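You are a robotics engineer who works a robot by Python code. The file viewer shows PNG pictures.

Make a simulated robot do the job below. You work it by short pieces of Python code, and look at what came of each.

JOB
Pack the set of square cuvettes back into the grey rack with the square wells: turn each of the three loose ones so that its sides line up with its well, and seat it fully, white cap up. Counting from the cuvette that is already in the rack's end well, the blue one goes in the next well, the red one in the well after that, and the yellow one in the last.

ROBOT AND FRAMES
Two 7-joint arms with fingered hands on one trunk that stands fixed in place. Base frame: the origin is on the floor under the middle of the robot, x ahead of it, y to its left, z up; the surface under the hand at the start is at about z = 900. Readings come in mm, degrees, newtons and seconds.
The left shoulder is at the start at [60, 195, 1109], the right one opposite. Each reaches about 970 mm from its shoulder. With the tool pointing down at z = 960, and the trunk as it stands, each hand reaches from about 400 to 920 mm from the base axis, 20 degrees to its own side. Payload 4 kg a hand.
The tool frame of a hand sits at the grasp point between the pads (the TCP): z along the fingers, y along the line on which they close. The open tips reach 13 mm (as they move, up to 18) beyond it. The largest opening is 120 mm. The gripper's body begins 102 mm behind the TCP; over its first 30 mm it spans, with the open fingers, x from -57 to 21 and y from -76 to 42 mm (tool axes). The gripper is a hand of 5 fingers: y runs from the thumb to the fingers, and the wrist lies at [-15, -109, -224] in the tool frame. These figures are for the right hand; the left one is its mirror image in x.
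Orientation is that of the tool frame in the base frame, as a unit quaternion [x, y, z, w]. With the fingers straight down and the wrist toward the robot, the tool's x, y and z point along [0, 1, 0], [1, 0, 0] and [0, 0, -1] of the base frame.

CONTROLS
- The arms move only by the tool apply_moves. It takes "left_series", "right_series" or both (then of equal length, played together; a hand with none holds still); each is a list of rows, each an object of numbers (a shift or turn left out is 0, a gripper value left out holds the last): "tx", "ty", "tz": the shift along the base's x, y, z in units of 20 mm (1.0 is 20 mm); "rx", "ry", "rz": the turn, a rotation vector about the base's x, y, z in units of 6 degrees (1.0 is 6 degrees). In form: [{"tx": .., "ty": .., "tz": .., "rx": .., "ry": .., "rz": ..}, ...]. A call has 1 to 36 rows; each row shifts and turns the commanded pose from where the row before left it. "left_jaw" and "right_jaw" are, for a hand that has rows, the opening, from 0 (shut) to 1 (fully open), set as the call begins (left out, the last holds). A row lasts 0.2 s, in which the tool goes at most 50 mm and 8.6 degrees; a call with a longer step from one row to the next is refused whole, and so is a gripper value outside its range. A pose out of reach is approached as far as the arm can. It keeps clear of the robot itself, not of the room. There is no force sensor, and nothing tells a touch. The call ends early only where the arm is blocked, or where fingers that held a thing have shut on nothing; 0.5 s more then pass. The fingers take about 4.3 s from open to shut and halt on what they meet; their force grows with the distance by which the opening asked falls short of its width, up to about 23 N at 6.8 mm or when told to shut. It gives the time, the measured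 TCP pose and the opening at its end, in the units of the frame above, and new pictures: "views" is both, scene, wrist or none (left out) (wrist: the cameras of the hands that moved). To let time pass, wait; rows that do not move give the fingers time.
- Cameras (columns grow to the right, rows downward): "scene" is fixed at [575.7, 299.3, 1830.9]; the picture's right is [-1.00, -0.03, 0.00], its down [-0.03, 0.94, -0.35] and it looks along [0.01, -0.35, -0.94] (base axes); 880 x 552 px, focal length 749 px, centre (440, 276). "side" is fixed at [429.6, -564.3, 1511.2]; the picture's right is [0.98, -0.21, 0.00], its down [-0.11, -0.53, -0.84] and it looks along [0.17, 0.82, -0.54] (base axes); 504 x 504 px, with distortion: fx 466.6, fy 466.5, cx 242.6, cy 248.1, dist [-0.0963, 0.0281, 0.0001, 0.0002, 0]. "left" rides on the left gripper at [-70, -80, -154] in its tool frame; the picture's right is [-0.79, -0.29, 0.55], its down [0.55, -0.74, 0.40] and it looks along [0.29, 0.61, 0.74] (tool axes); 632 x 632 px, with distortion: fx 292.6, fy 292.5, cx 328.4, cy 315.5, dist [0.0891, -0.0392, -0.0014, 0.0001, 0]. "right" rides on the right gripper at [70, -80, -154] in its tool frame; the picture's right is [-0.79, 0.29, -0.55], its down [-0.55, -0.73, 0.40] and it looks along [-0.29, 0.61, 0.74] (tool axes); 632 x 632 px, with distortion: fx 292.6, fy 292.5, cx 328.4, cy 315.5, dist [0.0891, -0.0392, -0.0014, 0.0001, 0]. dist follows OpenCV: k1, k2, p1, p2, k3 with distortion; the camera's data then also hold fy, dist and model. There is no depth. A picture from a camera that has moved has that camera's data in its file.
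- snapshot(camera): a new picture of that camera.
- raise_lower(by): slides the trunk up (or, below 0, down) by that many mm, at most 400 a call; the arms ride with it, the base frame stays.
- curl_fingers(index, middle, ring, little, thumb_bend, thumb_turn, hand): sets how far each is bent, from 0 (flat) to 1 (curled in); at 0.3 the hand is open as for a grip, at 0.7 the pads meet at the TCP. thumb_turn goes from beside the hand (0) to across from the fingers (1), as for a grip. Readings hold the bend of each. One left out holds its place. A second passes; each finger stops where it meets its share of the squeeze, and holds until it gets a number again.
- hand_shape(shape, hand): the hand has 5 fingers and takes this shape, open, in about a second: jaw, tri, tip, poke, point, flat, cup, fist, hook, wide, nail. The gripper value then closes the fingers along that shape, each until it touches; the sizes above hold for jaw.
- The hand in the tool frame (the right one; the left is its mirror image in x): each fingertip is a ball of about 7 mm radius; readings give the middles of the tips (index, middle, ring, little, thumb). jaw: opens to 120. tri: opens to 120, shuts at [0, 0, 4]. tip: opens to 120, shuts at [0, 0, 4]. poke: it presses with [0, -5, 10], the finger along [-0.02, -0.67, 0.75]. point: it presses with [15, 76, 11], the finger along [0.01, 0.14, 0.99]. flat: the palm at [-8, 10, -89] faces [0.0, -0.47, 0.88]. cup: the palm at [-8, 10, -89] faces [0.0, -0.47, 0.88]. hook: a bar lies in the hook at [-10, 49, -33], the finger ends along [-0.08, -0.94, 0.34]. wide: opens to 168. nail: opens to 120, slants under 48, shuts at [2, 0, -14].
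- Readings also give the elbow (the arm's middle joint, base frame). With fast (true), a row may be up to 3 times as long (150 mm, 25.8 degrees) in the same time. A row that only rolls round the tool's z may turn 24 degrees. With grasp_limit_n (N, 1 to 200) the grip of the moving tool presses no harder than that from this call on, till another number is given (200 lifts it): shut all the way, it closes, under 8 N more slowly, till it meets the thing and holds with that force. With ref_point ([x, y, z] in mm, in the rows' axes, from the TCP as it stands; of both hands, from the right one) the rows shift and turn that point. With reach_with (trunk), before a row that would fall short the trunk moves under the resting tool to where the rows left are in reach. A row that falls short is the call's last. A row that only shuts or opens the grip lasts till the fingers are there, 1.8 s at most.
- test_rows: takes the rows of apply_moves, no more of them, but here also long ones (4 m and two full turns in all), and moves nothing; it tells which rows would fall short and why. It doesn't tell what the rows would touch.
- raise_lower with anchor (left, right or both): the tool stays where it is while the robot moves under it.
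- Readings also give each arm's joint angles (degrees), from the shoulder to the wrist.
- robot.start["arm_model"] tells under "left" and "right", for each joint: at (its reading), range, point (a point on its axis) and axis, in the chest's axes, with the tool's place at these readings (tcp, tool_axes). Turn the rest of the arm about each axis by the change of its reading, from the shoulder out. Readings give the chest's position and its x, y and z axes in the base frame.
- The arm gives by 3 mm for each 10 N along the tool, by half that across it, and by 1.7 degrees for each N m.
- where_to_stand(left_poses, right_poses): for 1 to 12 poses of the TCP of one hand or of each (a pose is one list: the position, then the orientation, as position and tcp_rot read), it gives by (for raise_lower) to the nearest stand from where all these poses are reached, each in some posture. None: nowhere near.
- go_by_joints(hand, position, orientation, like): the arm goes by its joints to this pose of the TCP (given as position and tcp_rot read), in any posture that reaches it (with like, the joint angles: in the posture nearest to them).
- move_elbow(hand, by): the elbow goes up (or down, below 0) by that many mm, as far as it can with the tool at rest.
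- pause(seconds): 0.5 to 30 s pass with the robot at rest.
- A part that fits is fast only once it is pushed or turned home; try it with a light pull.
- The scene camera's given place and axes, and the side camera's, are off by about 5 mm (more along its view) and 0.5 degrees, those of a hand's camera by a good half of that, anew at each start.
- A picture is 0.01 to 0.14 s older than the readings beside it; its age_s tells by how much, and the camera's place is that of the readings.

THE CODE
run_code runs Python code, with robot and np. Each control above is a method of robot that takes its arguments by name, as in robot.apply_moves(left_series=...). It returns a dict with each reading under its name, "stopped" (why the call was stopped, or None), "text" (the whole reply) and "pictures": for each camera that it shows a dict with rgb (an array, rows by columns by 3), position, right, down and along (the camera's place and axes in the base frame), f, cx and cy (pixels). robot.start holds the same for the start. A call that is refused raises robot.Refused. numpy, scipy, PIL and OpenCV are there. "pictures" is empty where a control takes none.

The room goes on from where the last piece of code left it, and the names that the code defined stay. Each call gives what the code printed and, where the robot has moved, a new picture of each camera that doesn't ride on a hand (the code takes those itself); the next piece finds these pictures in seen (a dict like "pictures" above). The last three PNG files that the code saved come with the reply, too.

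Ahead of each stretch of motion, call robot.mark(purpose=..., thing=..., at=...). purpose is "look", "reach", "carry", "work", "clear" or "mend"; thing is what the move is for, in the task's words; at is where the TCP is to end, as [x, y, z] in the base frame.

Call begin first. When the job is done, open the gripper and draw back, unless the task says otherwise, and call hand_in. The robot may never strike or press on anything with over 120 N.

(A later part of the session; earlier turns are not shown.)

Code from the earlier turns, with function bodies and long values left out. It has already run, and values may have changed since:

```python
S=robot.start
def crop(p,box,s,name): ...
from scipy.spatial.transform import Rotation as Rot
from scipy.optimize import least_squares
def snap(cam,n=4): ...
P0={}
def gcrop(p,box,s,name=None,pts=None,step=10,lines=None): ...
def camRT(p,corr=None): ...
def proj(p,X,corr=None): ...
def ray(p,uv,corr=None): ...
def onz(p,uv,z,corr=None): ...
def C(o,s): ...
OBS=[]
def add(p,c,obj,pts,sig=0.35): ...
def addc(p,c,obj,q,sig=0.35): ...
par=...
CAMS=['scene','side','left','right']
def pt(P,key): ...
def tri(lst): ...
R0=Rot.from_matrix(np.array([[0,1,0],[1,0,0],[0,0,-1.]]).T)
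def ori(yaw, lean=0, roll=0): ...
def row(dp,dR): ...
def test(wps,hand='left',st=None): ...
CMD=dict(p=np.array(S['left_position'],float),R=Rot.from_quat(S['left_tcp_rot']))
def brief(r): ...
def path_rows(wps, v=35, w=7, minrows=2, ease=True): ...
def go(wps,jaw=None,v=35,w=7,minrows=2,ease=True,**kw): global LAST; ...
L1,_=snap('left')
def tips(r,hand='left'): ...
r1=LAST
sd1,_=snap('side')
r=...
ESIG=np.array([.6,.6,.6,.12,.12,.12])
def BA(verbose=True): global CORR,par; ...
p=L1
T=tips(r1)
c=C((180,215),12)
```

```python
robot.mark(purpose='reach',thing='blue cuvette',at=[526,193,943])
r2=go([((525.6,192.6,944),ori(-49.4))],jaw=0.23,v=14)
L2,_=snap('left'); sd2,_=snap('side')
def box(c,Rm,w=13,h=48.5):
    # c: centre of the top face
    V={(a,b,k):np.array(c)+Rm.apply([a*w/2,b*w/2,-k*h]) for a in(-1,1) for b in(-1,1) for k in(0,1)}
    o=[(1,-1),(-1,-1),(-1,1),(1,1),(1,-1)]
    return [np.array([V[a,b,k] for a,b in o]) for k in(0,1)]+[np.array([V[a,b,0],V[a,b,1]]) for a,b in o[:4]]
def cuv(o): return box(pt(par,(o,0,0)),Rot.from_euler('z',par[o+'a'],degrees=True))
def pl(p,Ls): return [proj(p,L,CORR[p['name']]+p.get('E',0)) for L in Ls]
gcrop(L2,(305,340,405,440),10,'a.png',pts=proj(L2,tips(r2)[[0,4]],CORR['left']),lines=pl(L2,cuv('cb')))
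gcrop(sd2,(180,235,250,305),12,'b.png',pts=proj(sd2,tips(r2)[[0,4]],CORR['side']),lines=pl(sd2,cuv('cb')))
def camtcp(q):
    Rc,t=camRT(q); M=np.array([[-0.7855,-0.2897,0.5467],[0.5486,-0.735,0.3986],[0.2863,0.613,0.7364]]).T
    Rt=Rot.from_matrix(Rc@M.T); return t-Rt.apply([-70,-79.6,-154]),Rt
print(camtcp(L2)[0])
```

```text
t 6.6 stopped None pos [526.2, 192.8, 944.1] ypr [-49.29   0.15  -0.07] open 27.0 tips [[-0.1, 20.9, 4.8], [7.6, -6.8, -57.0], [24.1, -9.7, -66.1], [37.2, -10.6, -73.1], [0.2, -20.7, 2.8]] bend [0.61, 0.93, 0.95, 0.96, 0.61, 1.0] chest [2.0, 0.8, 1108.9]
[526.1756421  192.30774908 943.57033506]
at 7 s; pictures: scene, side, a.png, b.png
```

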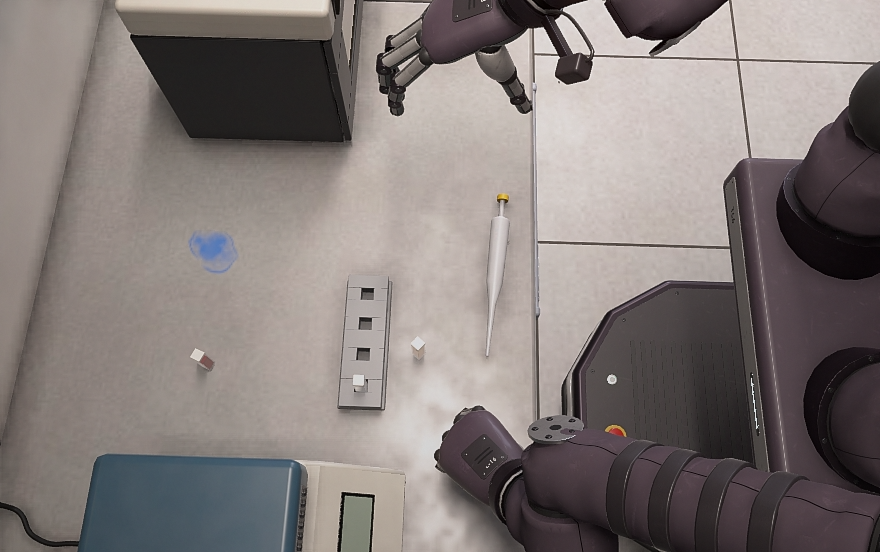

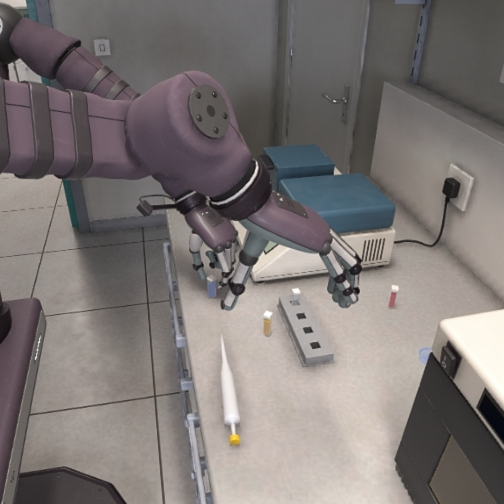

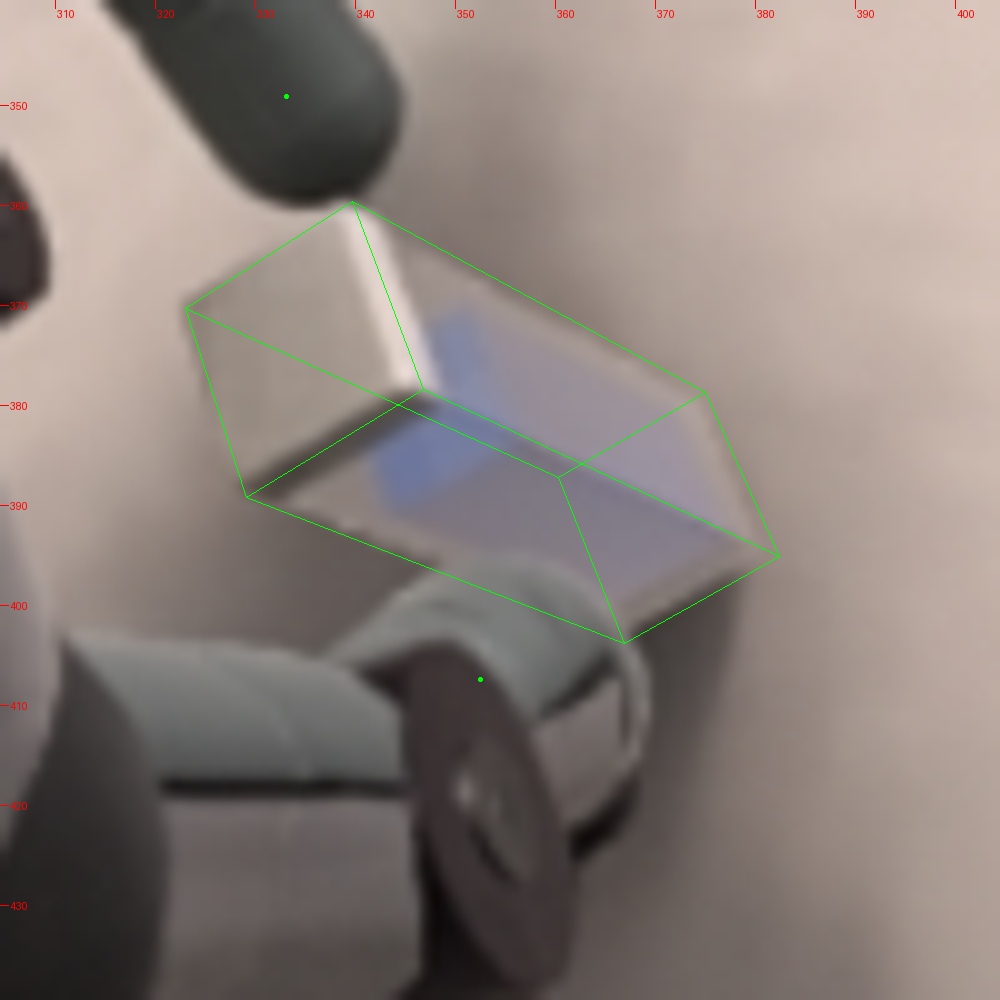

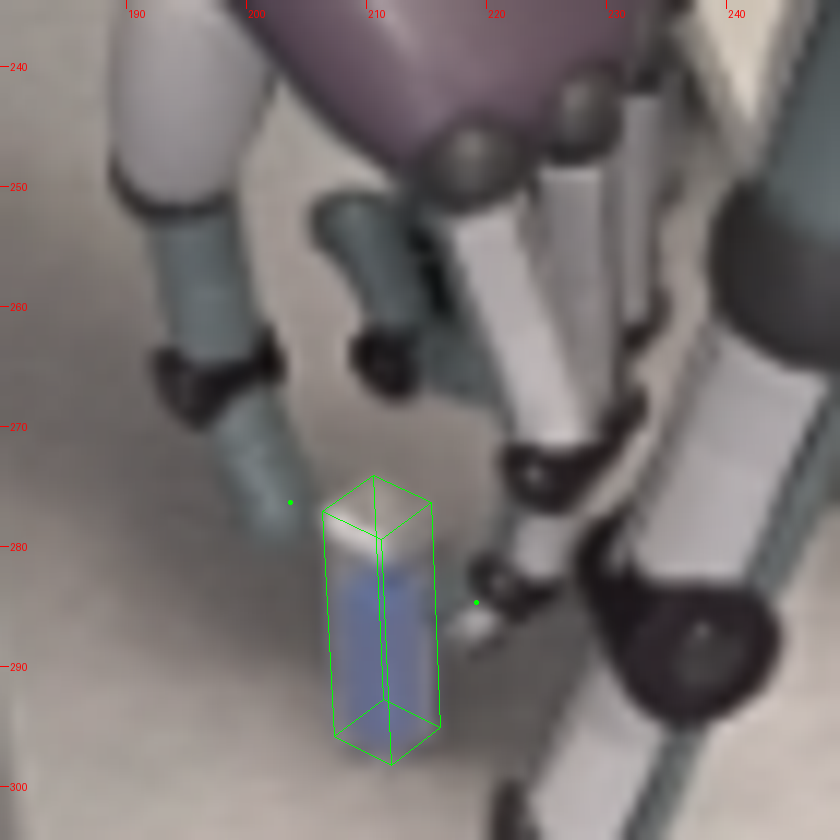

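```python
r3=robot.apply_moves(left_series=[{}],left_jaw=0,grasp_limit_n=7); LAST=r3; brief(r3); print(r3['text'])
L3,_=snap('left'); sd3,_=snap('side')
gcrop(L3,(305,340,405,440),10,'a.png',pts=proj(L3,tips(r3)[[0,4]],CORR['left']))
gcrop(sd3,(180,235,250,305),12,'b.png',pts=proj(sd3,tips(r3)[[0,4]],CORR['side']),lines=pl(sd3,cuv('cb')))
```

```text
t 8.3 stopped None pos [526.3, 192.9, 944.0] ypr [-49.14   0.     0.  ] open 8.0 tips [[0.0, 10.0, 5.3], [8.3, -7.6, -64.6], [24.3, -9.2, -74.3], [37.5, -9.4, -80.2], [-0.4, -13.7, 3.8]] bend [0.68, 0.97, 0.99, 1.0, 0.67, 1.0] chest [2.1, 0.8, 1108.9]
clock: 8.3
left_position: [526.3, 192.9, 944.0]
left_tcp_rot: [0.937, 0.349, 0.0, 0.0]
left_opening: 8.0
left_shape: tip
left_bend: [0.68, 0.97, 0.99, 1.0, 0.67, 1.0]
left_fingertips: [[0.0, 10.0, 5.3], [8.3, -7.6, -64.6], [24.3, -9.2, -74.3], [37.5, -9.4, -80.2], [-0.4, -13.7, 3.8]]
left_joint angles: [8.5, 17.3, 9.3, 117.8, 16.3, 22.6, -67.5]
left_elbow: [199.9, 323.1, 1408.1]
right_position: [567.8, -145.1, 1160.0]
right_tcp_rot: [0.706, 0.708, -0.001, 0.0]
right_opening: 119.6
right_shape: jaw
right_bend: [0.3, 0.3, 0.3, 0.3, 0.3, 0.97]
right_fingertips: [[6.5, 66.9, 4.8], [-10.9, 67.2, 5.2], [-27.9, 67.8, -0.3], [-42.7, 68.9, -18.2], [0.2, -67.0, 2.2]]
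right_joint angles: [-20.7, 4.6, 3.0, 115.2, -48.9, 41.0, 49.5]
right_elbow: [120.0, -290.4, 1446.2]
left joints allow a turn about the tool's z of: [190.0, -250.0]
trunk travel left (down, up): [-531.0, 59.0]
chest position: [2.1, 0.8, 1108.9]
chest axes: [[1.0, 0.0, -0.0016], [0.0, 1.0, -0.0002], [0.0016, 0.0002, 1.0]]
at 8 s; pictures: scene, side, a.png, b.png
```

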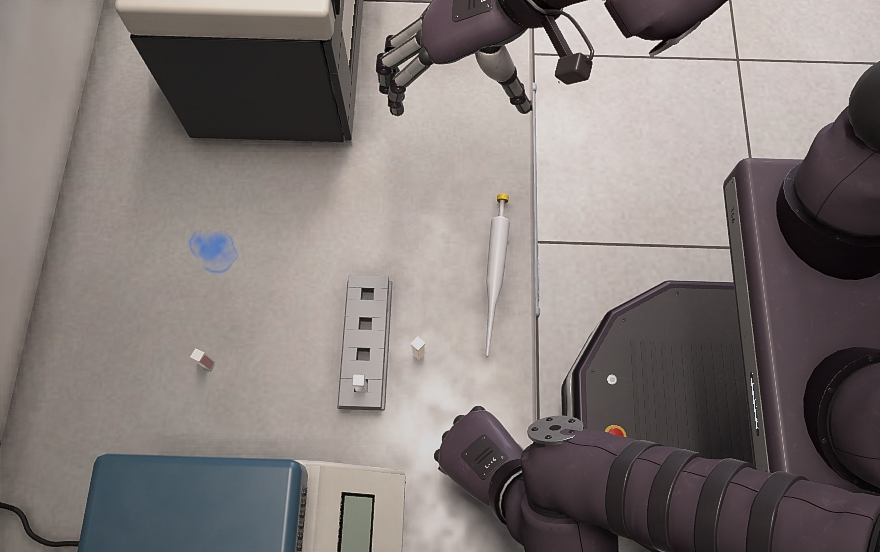

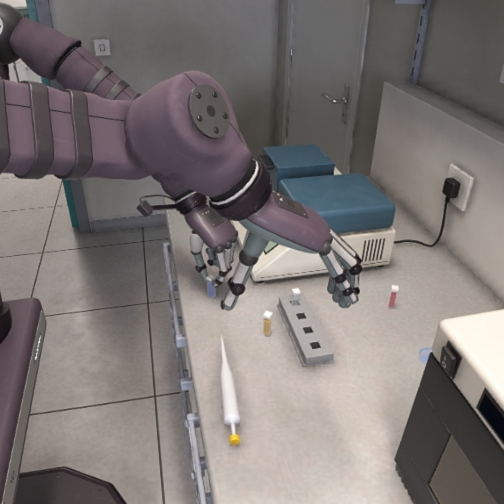

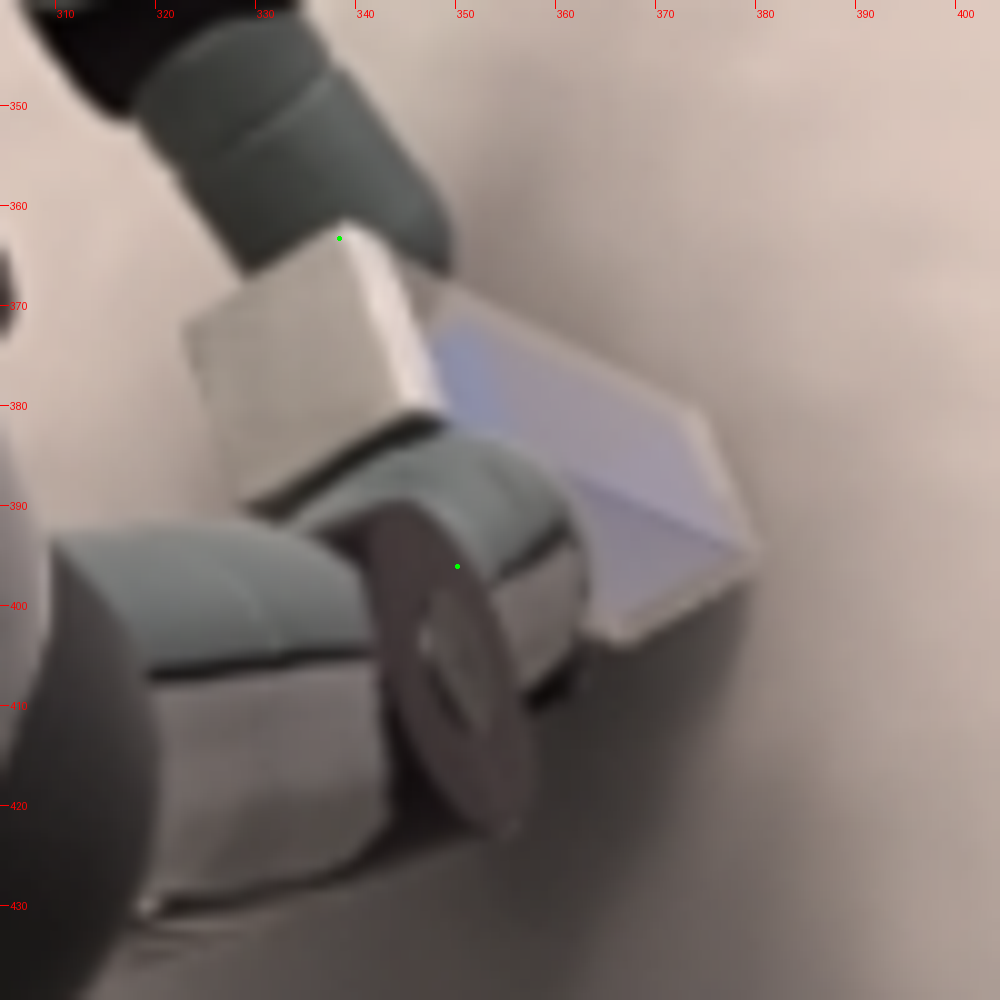

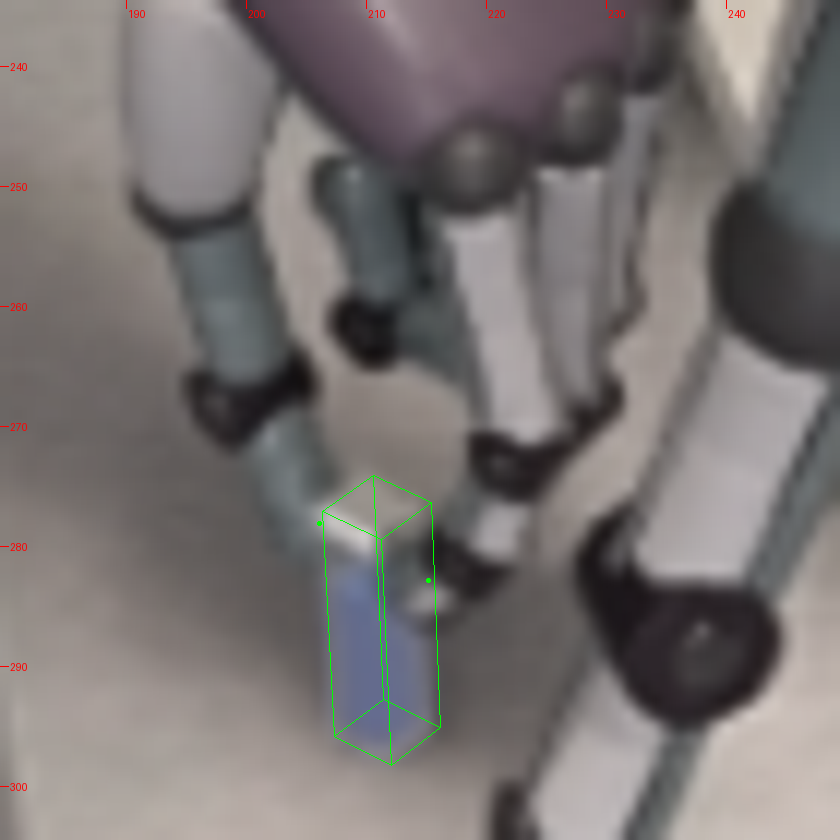

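```python
robot.mark(purpose='carry',thing='blue cuvette',at=[679,71,949])
r4=go([((525.6,192.6,975),ori(-49.4)),((545,178,1012),ori(-43)),((665,80,1012),ori(-4)),((679.1,71,995),ori(0)),((679.1,71,973),ori(0))],v=22,w=6)
L4,_=snap('left'); sd4,_=snap('side'); R4,_=snap('right')
def wells(): 
    o=[(1,-1),(-1,-1),(-1,1),(1,1),(1,-1)]
    return [np.array([pt(par,(w,a,b)) for a,b in o]) for w in('W0','W1','W2','W3','R')]
gcrop(L4,(305,280,505,450),7,'a.png',pts=np.vstack(pl(L4,wells())))
gcrop(R4,(30,180,180,315),9,'b.png',pts=np.vstack(pl(R4,wells())))
gcrop(sd4,(265,270,345,370),10,'c.png',pts=np.vstack(pl(sd4,wells())))
print(camtcp(L4)[0])
```

```text
t 12.0 stopped None pos [678.4, 71.7, 972.4] ypr [ 0.   -0.32  0.  ] open 7.2 tips [[0.0, 10.0, 5.3], [8.1, -5.1, -70.1], [25.4, -6.1, -78.3], [37.2, -7.4, -83.6], [-0.4, -13.7, 3.8]] bend [0.68, 1.0, 1.0, 1.0, 0.67, 1.0] chest [1.7, 0.3, 1109.2]
[680.00380038  70.53586351 974.60078576]
at 12 s; pictures: scene, side, a.png, b.png, c.png
```

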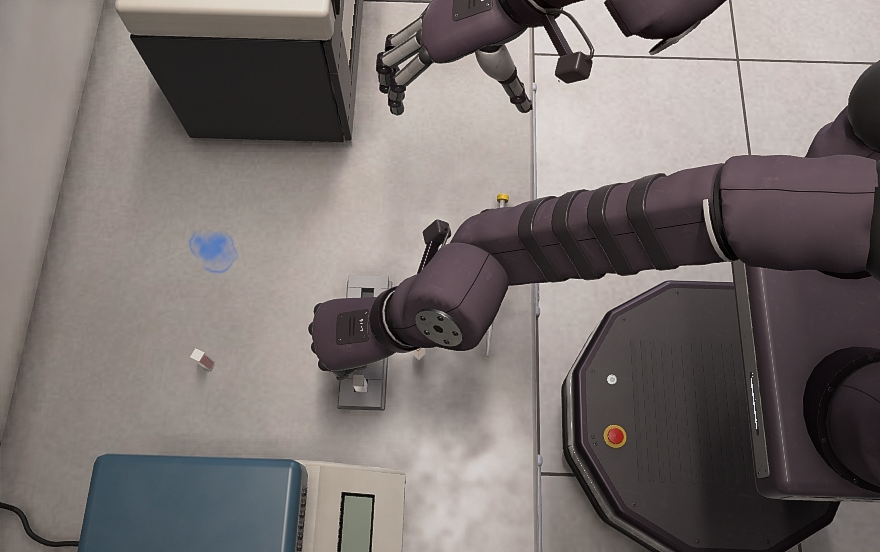

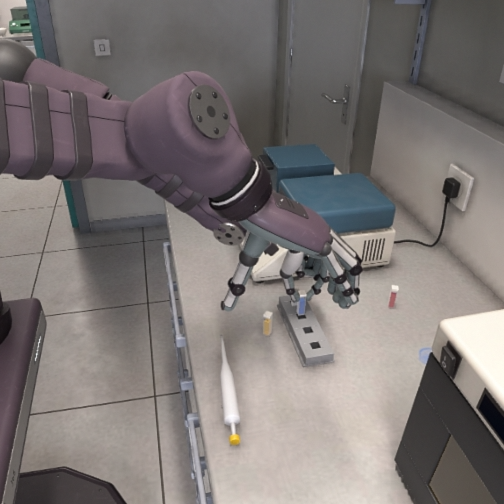

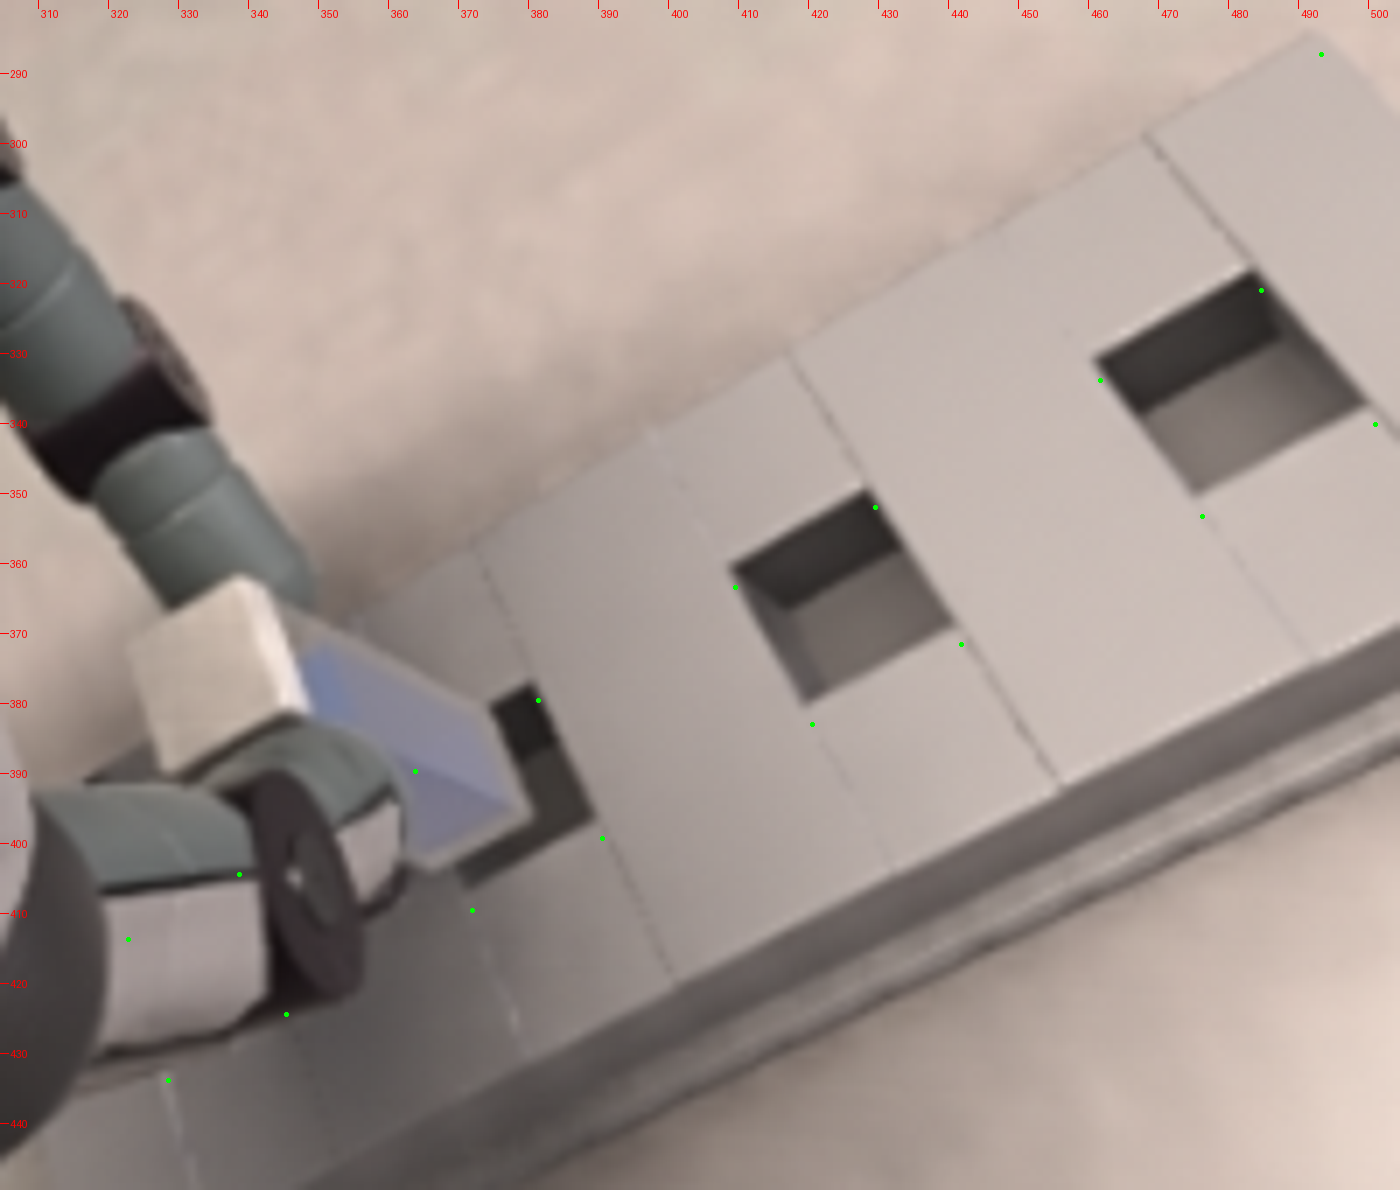

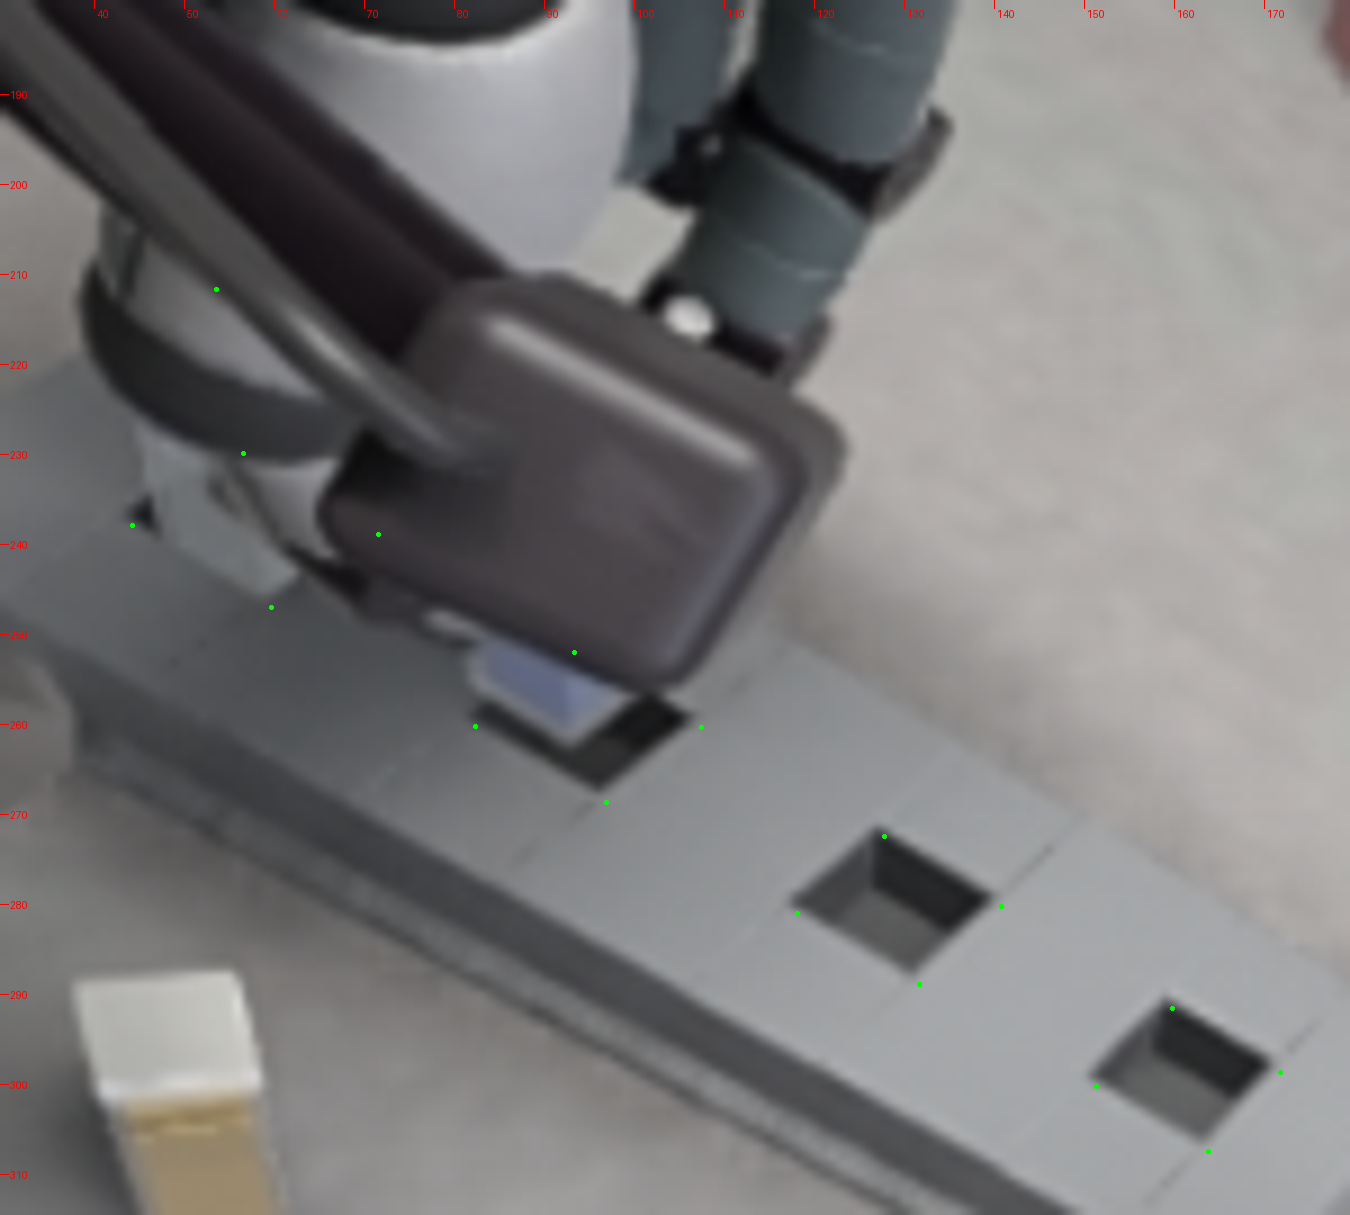

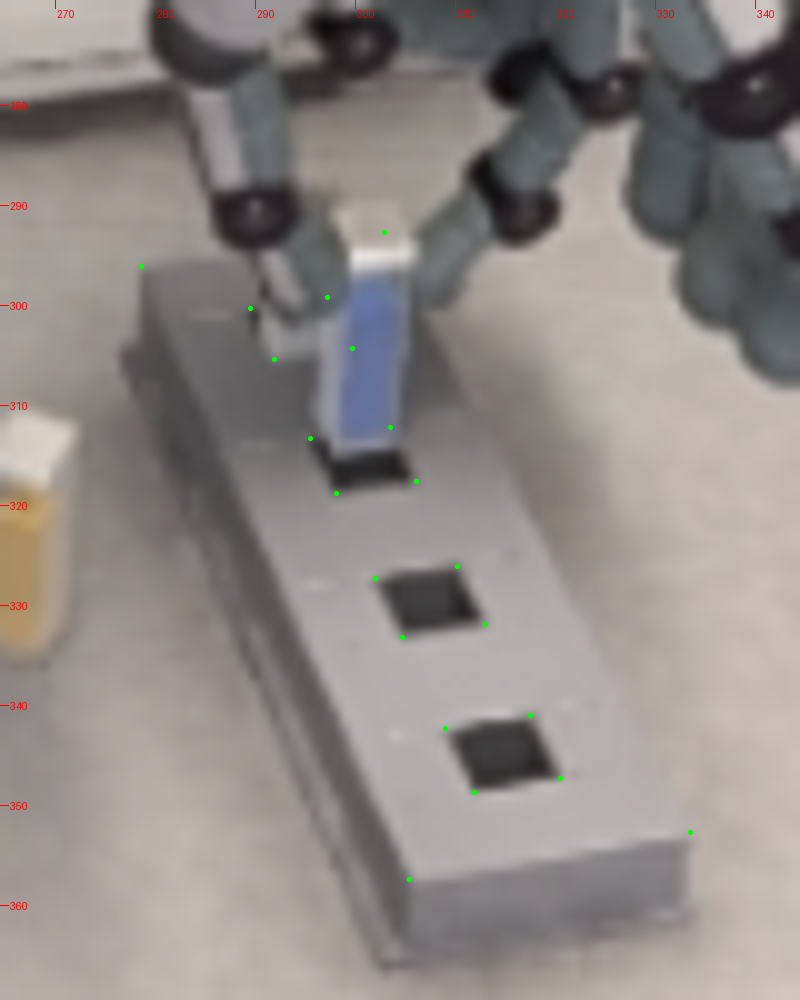

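```python
ORD=[(1,-1),(-1,-1),(-1,1),(1,1)]
p=L4;c=C((305,280),7)
add(p,c,'W3',[(1254,268),(1368,403),(1195,497),(1092,359)]);add(p,c,'W2',[(867,486),(955,623),(806,705),(728,567)]);add(p,c,'W1',[(532,680),(597,818),(466,889),None])
p=R4;c=C((30,180),9)
add(p,c,'W1',[(693,718),(599,793),(467,715),None]);add(p,c,'W2',[(995,898),(912,975),(789,902),(878,826)]);add(p,c,'W3',[(1273,1063),(1200,1141),(1089,1075),(1166,997)])
c=C((305,340),10)
add(L2,c,'cb',[(338,203),(398,386),(243,490),(180,308)])
ESIG=np.array([.7,.7,.7,.15,.15,.15])
BA()
H=48.0
def fitcuv(obs,c0,yaw0,zsig=1.0,tsig=5,fitH=False,Rprior=None):
    # obs: (pic, converter, top corners, bottom corners)
    def model(x,sx,sy,k):
        Rm=Rot.from_rotvec(np.radians([x[3],x[4],0]))*Rot.from_euler('z',x[5],degrees=True)
        w=12.9 if k==0 else 12.5
        return x[:3]+Rm.apply([sx*w/2,sy*w/2,-k*x[6]])
    def res(x):
        r=[]
        for p,c,top,bot in obs:
            for k,pts in enumerate((top,bot)):
                for (sx,sy),q in zip(ORD+[(0,0)],pts):
                    if q is not None: r+=list((proj(p,model(x,sx,sy,k),CORR[p['name']]+p.get('E',0))[0]-c(*q))/.4)
        return np.r_[r,(x[2]-c0[2])/zsig,x[3]/tsig,x[4]/tsig,(x[6]-H)/(5 if fitH else .01)]
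    s=least_squares(res,np.r_[c0,0,0,yaw0,H]);x=s.x
    print('top',x[:3].round(2),'foot',model(x,0,0,1).round(2),'tilt rx,ry',x[3:5].round(2),'yaw',x[5].round(2),'H',x[6].round(2),'rms',np.sqrt(np.mean(s.fun**2)).round(2))
    return x,model(x,0,0,1)
fitcuv([(L2,C((305,340),10),[(338,203),(398,386),(243,490),(180,308)],[(700,392),(765,548),(622,630)])],pt(par,('cb',0,0)),-49,.3,.01,True)
fitcuv([(L1,C((305,315),9),[(598,583),(667,727),(526,806),(472,661)],[(838,716),(893,840),(780,905)])],pt(par,('cb',0,0)),-49,.3,.01,True)
o1=(L4,C((305,280),7),[(237,574),(281,708),(166,777),(126,643)],[(487,703),(535,815),(431,873)])
o2=(R4,C((30,180),9),[],[None,(569,746),(472,688)])
o3=(sd4,C((265,270),10),[(413,240),(352,250)],[(397,447),(334,456)])
fitcuv([o1],[678,71,par['cz']+29],0,.5,fitH=True)
fitcuv([o1,o2,o3],[678,71,par['cz']+29],0,.5,fitH=True)
print(pt(par,('W1',0,0)))
```

```text
rms 0.6310044028580122 max 3.5344388693113165 cost 70.69679455504723
rx=679.06±0.85, ry=51.00±0.71, ryaw=-0.09±0.15, rz=922.54±1.01, pitch=40.07±0.13, ww=16.03±0.08, rL=85.45±0.29, rW=25.64±0.21, cw=12.88±0.09, cz=948.60±0.97, c0z=953.75±1.01, c0x=679.22±0.82, c0y=110.88±0.65, c0a=0.41±0.93, cyx=610.22±0.74, cyy=61.91±0.64, cya=-41.12±0.76, crx=878.28±1.30, cry=84.52±1.00, cra=-23.33±1.14, cbx=526.24±0.61, cby=193.94±0.47, cba=-49.10±0.54
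scene [-0.73 -0.13 -7.3  -0.03  0.1   0.04]
side [-0.79 -1.1  -0.24 -0.07  0.11 -0.06]
left [ 0.6   5.    3.15 -0.3  -0.32  0.1 ]
right [ 2.42 -0.37  2.95 -0.08  0.14 -0.24]
[[-0.53 -0.31  0.55  0.06 -0.16 -0.  ]
 [-0.03 -0.28  0.14  0.03  0.   -0.05]
 [ 0.09  0.19 -0.2  -0.06 -0.    0.03]
 [ 0.21  0.63  0.3  -0.12  0.03 -0.  ]
 [ 0.21  0.24 -0.03 -0.06  0.05 -0.03]
 [ 0.25 -0.17 -0.53  0.01  0.01  0.01]]
left ('cy', -1, -1) [-1.   0.1]
left fix [0.2 0.3]
left fix [-0.2  0.7]
side fix [-0.3 -0.4]
side fix [0.3 0.3]
left ('cb', -1, -1) [ 1.2 -0. ]
top [526.42 193.8  948.46] foot [526.42 193.8  899.11] tilt rx,ry [-0.  0.] yaw -48.98 H 49.35 rms 1.05
top [526.27 194.09 948.57] foot [526.27 194.09 899.27] tilt rx,ry [ 0. -0.] yaw -49.58 H 49.3 rms 0.71
top [677.92  73.52 977.56] foot [677.36  72.23 931.15] tilt rx,ry [-1.6   0.69] yaw -1.43 H 46.43 rms 0.52
top [677.89  73.53 977.6 ] foot [678.17  72.88 928.94] tilt rx,ry [-0.76 -0.34] yaw -1.44 H 48.66 rms 0.67
[679.08647161  71.03597305 922.5399997 ]
at 12 s; pictures: none, as the robot has not moved
```

```python
H=48.9
r5=go([((680.4,69.1,968.5),ori(1.2))],v=5,minrows=2)
L5,_=snap('left'); sd5,_=snap('side'); R5,_=snap('right')
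gcrop(L5,(305,280,505,450),7,'a.png')
gcrop(R5,(30,180,180,315),9,'b.png')
gcrop(sd5,(265,270,345,370),10,'c.png')
print(camtcp(L5)[0])
```

```text
t 13.0 stopped None pos [678.6, 68.2, 967.9] ypr [ 1.3  -0.24 -0.08] open 7.2 tips [[0.0, 10.0, 5.3], [8.1, -5.1, -70.1], [25.4, -6.1, -78.3], [37.2, -7.4, -83.6], [-0.4, -13.7, 3.8]] bend [0.68, 1.0, 1.0, 1.0, 0.67, 1.0] chest [1.8, 0.3, 1109.2]
[679.65219465  68.57087559 967.63523797]
at 13 s; pictures: scene, side, a.png, b.png, c.png
```

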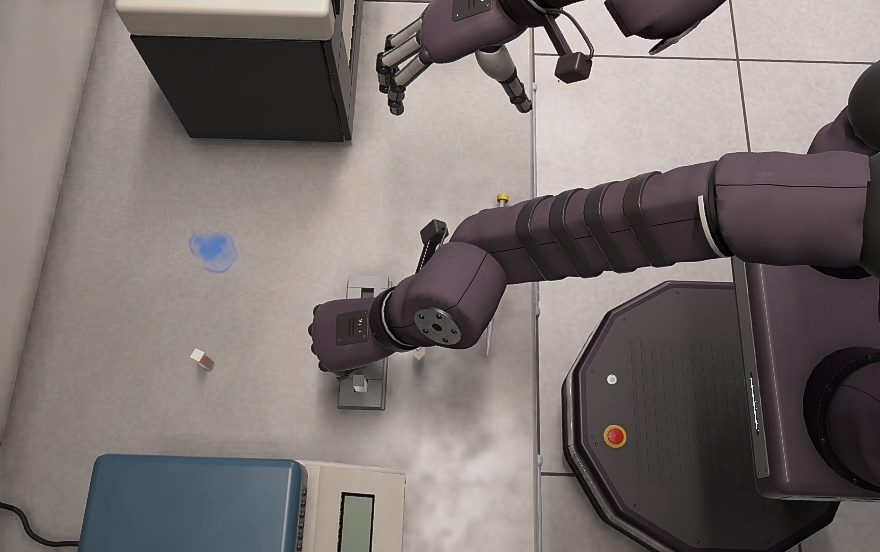

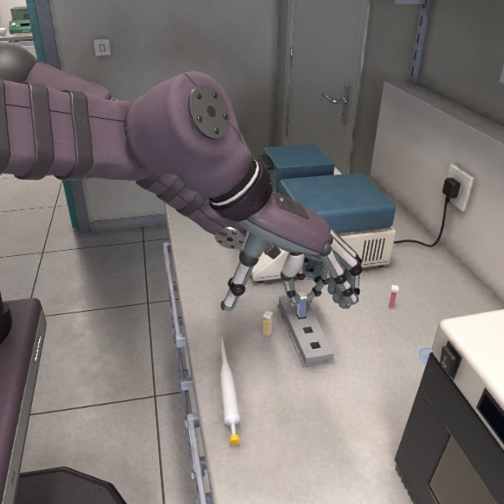

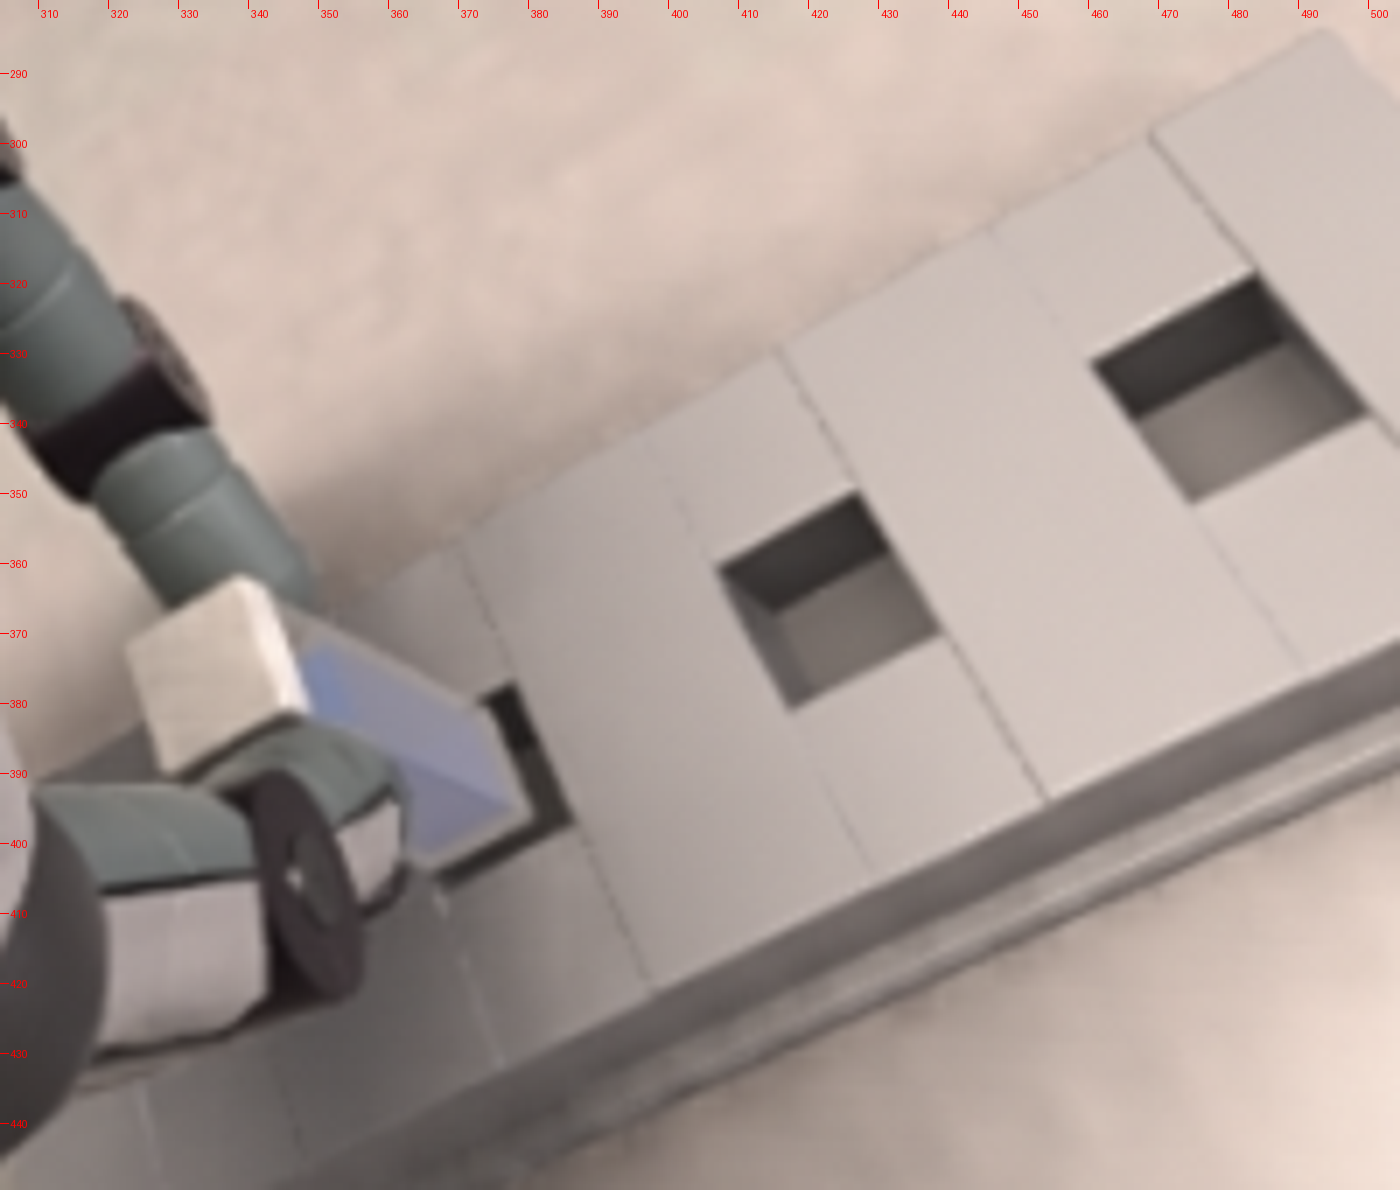

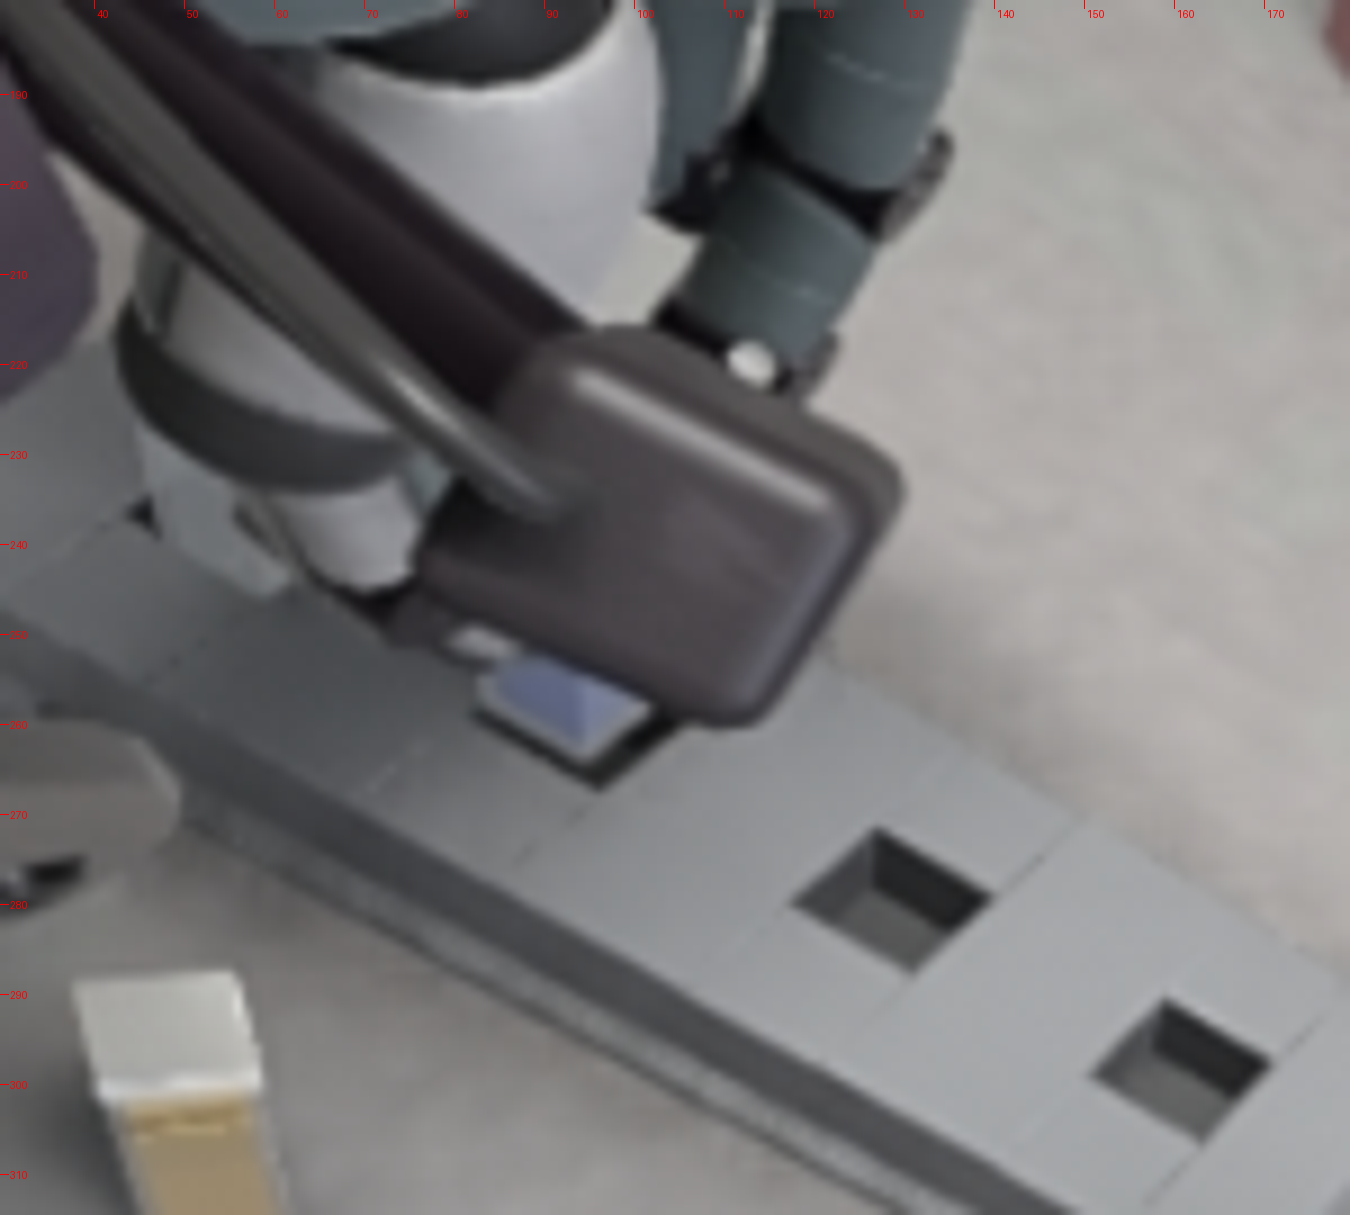

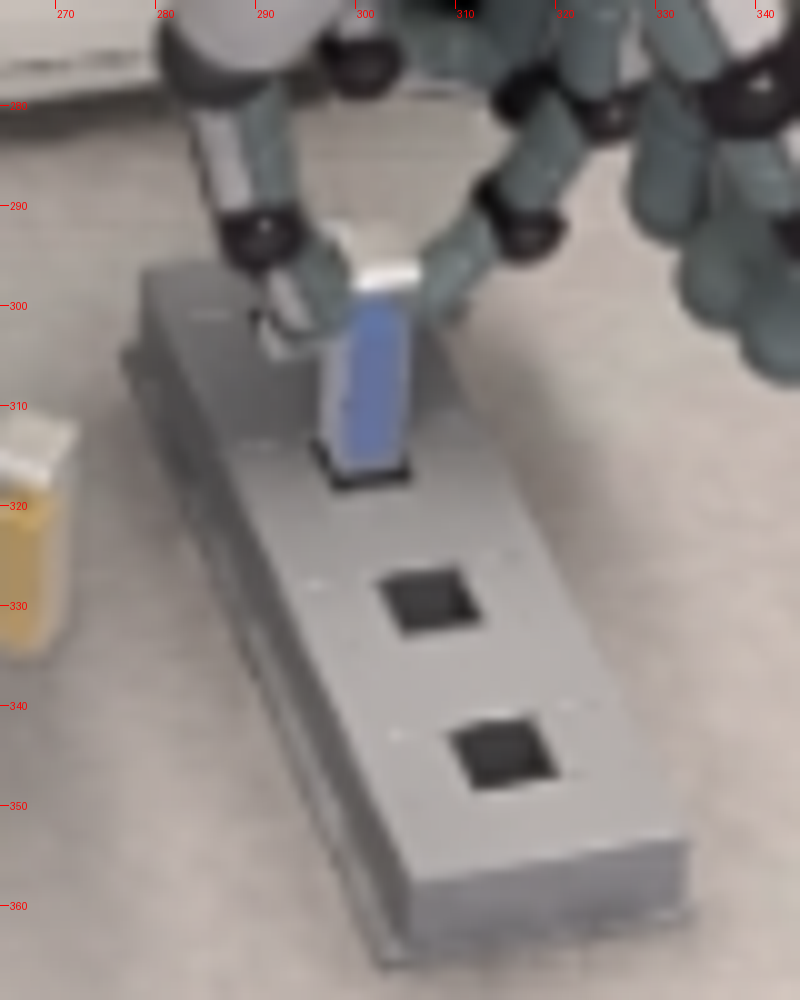

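```python
r6=go([((680.5,68.9,948.7),ori(1.2))],v=6)
L6,_=snap('left'); sd6,_=snap('side'); R6,_=snap('right')
gcrop(L6,(305,280,505,450),7,'a.png')
gcrop(R6,(30,180,180,315),7,'b.png')
gcrop(sd6,(265,270,345,370),10,'c.png',pts=np.vstack(pl(sd6,box(np.r_[pt(par,('W1',0,0))[:2],par['c0z']],Rot.identity())[:1])))
print(camtcp(L6)[0])
```

```text
t 14.5 stopped None pos [680.7, 69.0, 949.3] ypr [ 1.3  -0.24 -0.08] open 7.2 tips [[0.0, 10.0, 5.3], [8.1, -5.1, -70.1], [25.4, -6.1, -78.3], [37.2, -7.4, -83.6], [-0.4, -13.7, 3.8]] bend [0.68, 1.0, 1.0, 1.0, 0.67, 1.0] chest [1.8, 0.3, 1109.2]
[679.65342692  70.14141914 949.40887221]
at 14 s; pictures: scene, side, a.png, b.png, c.png
```

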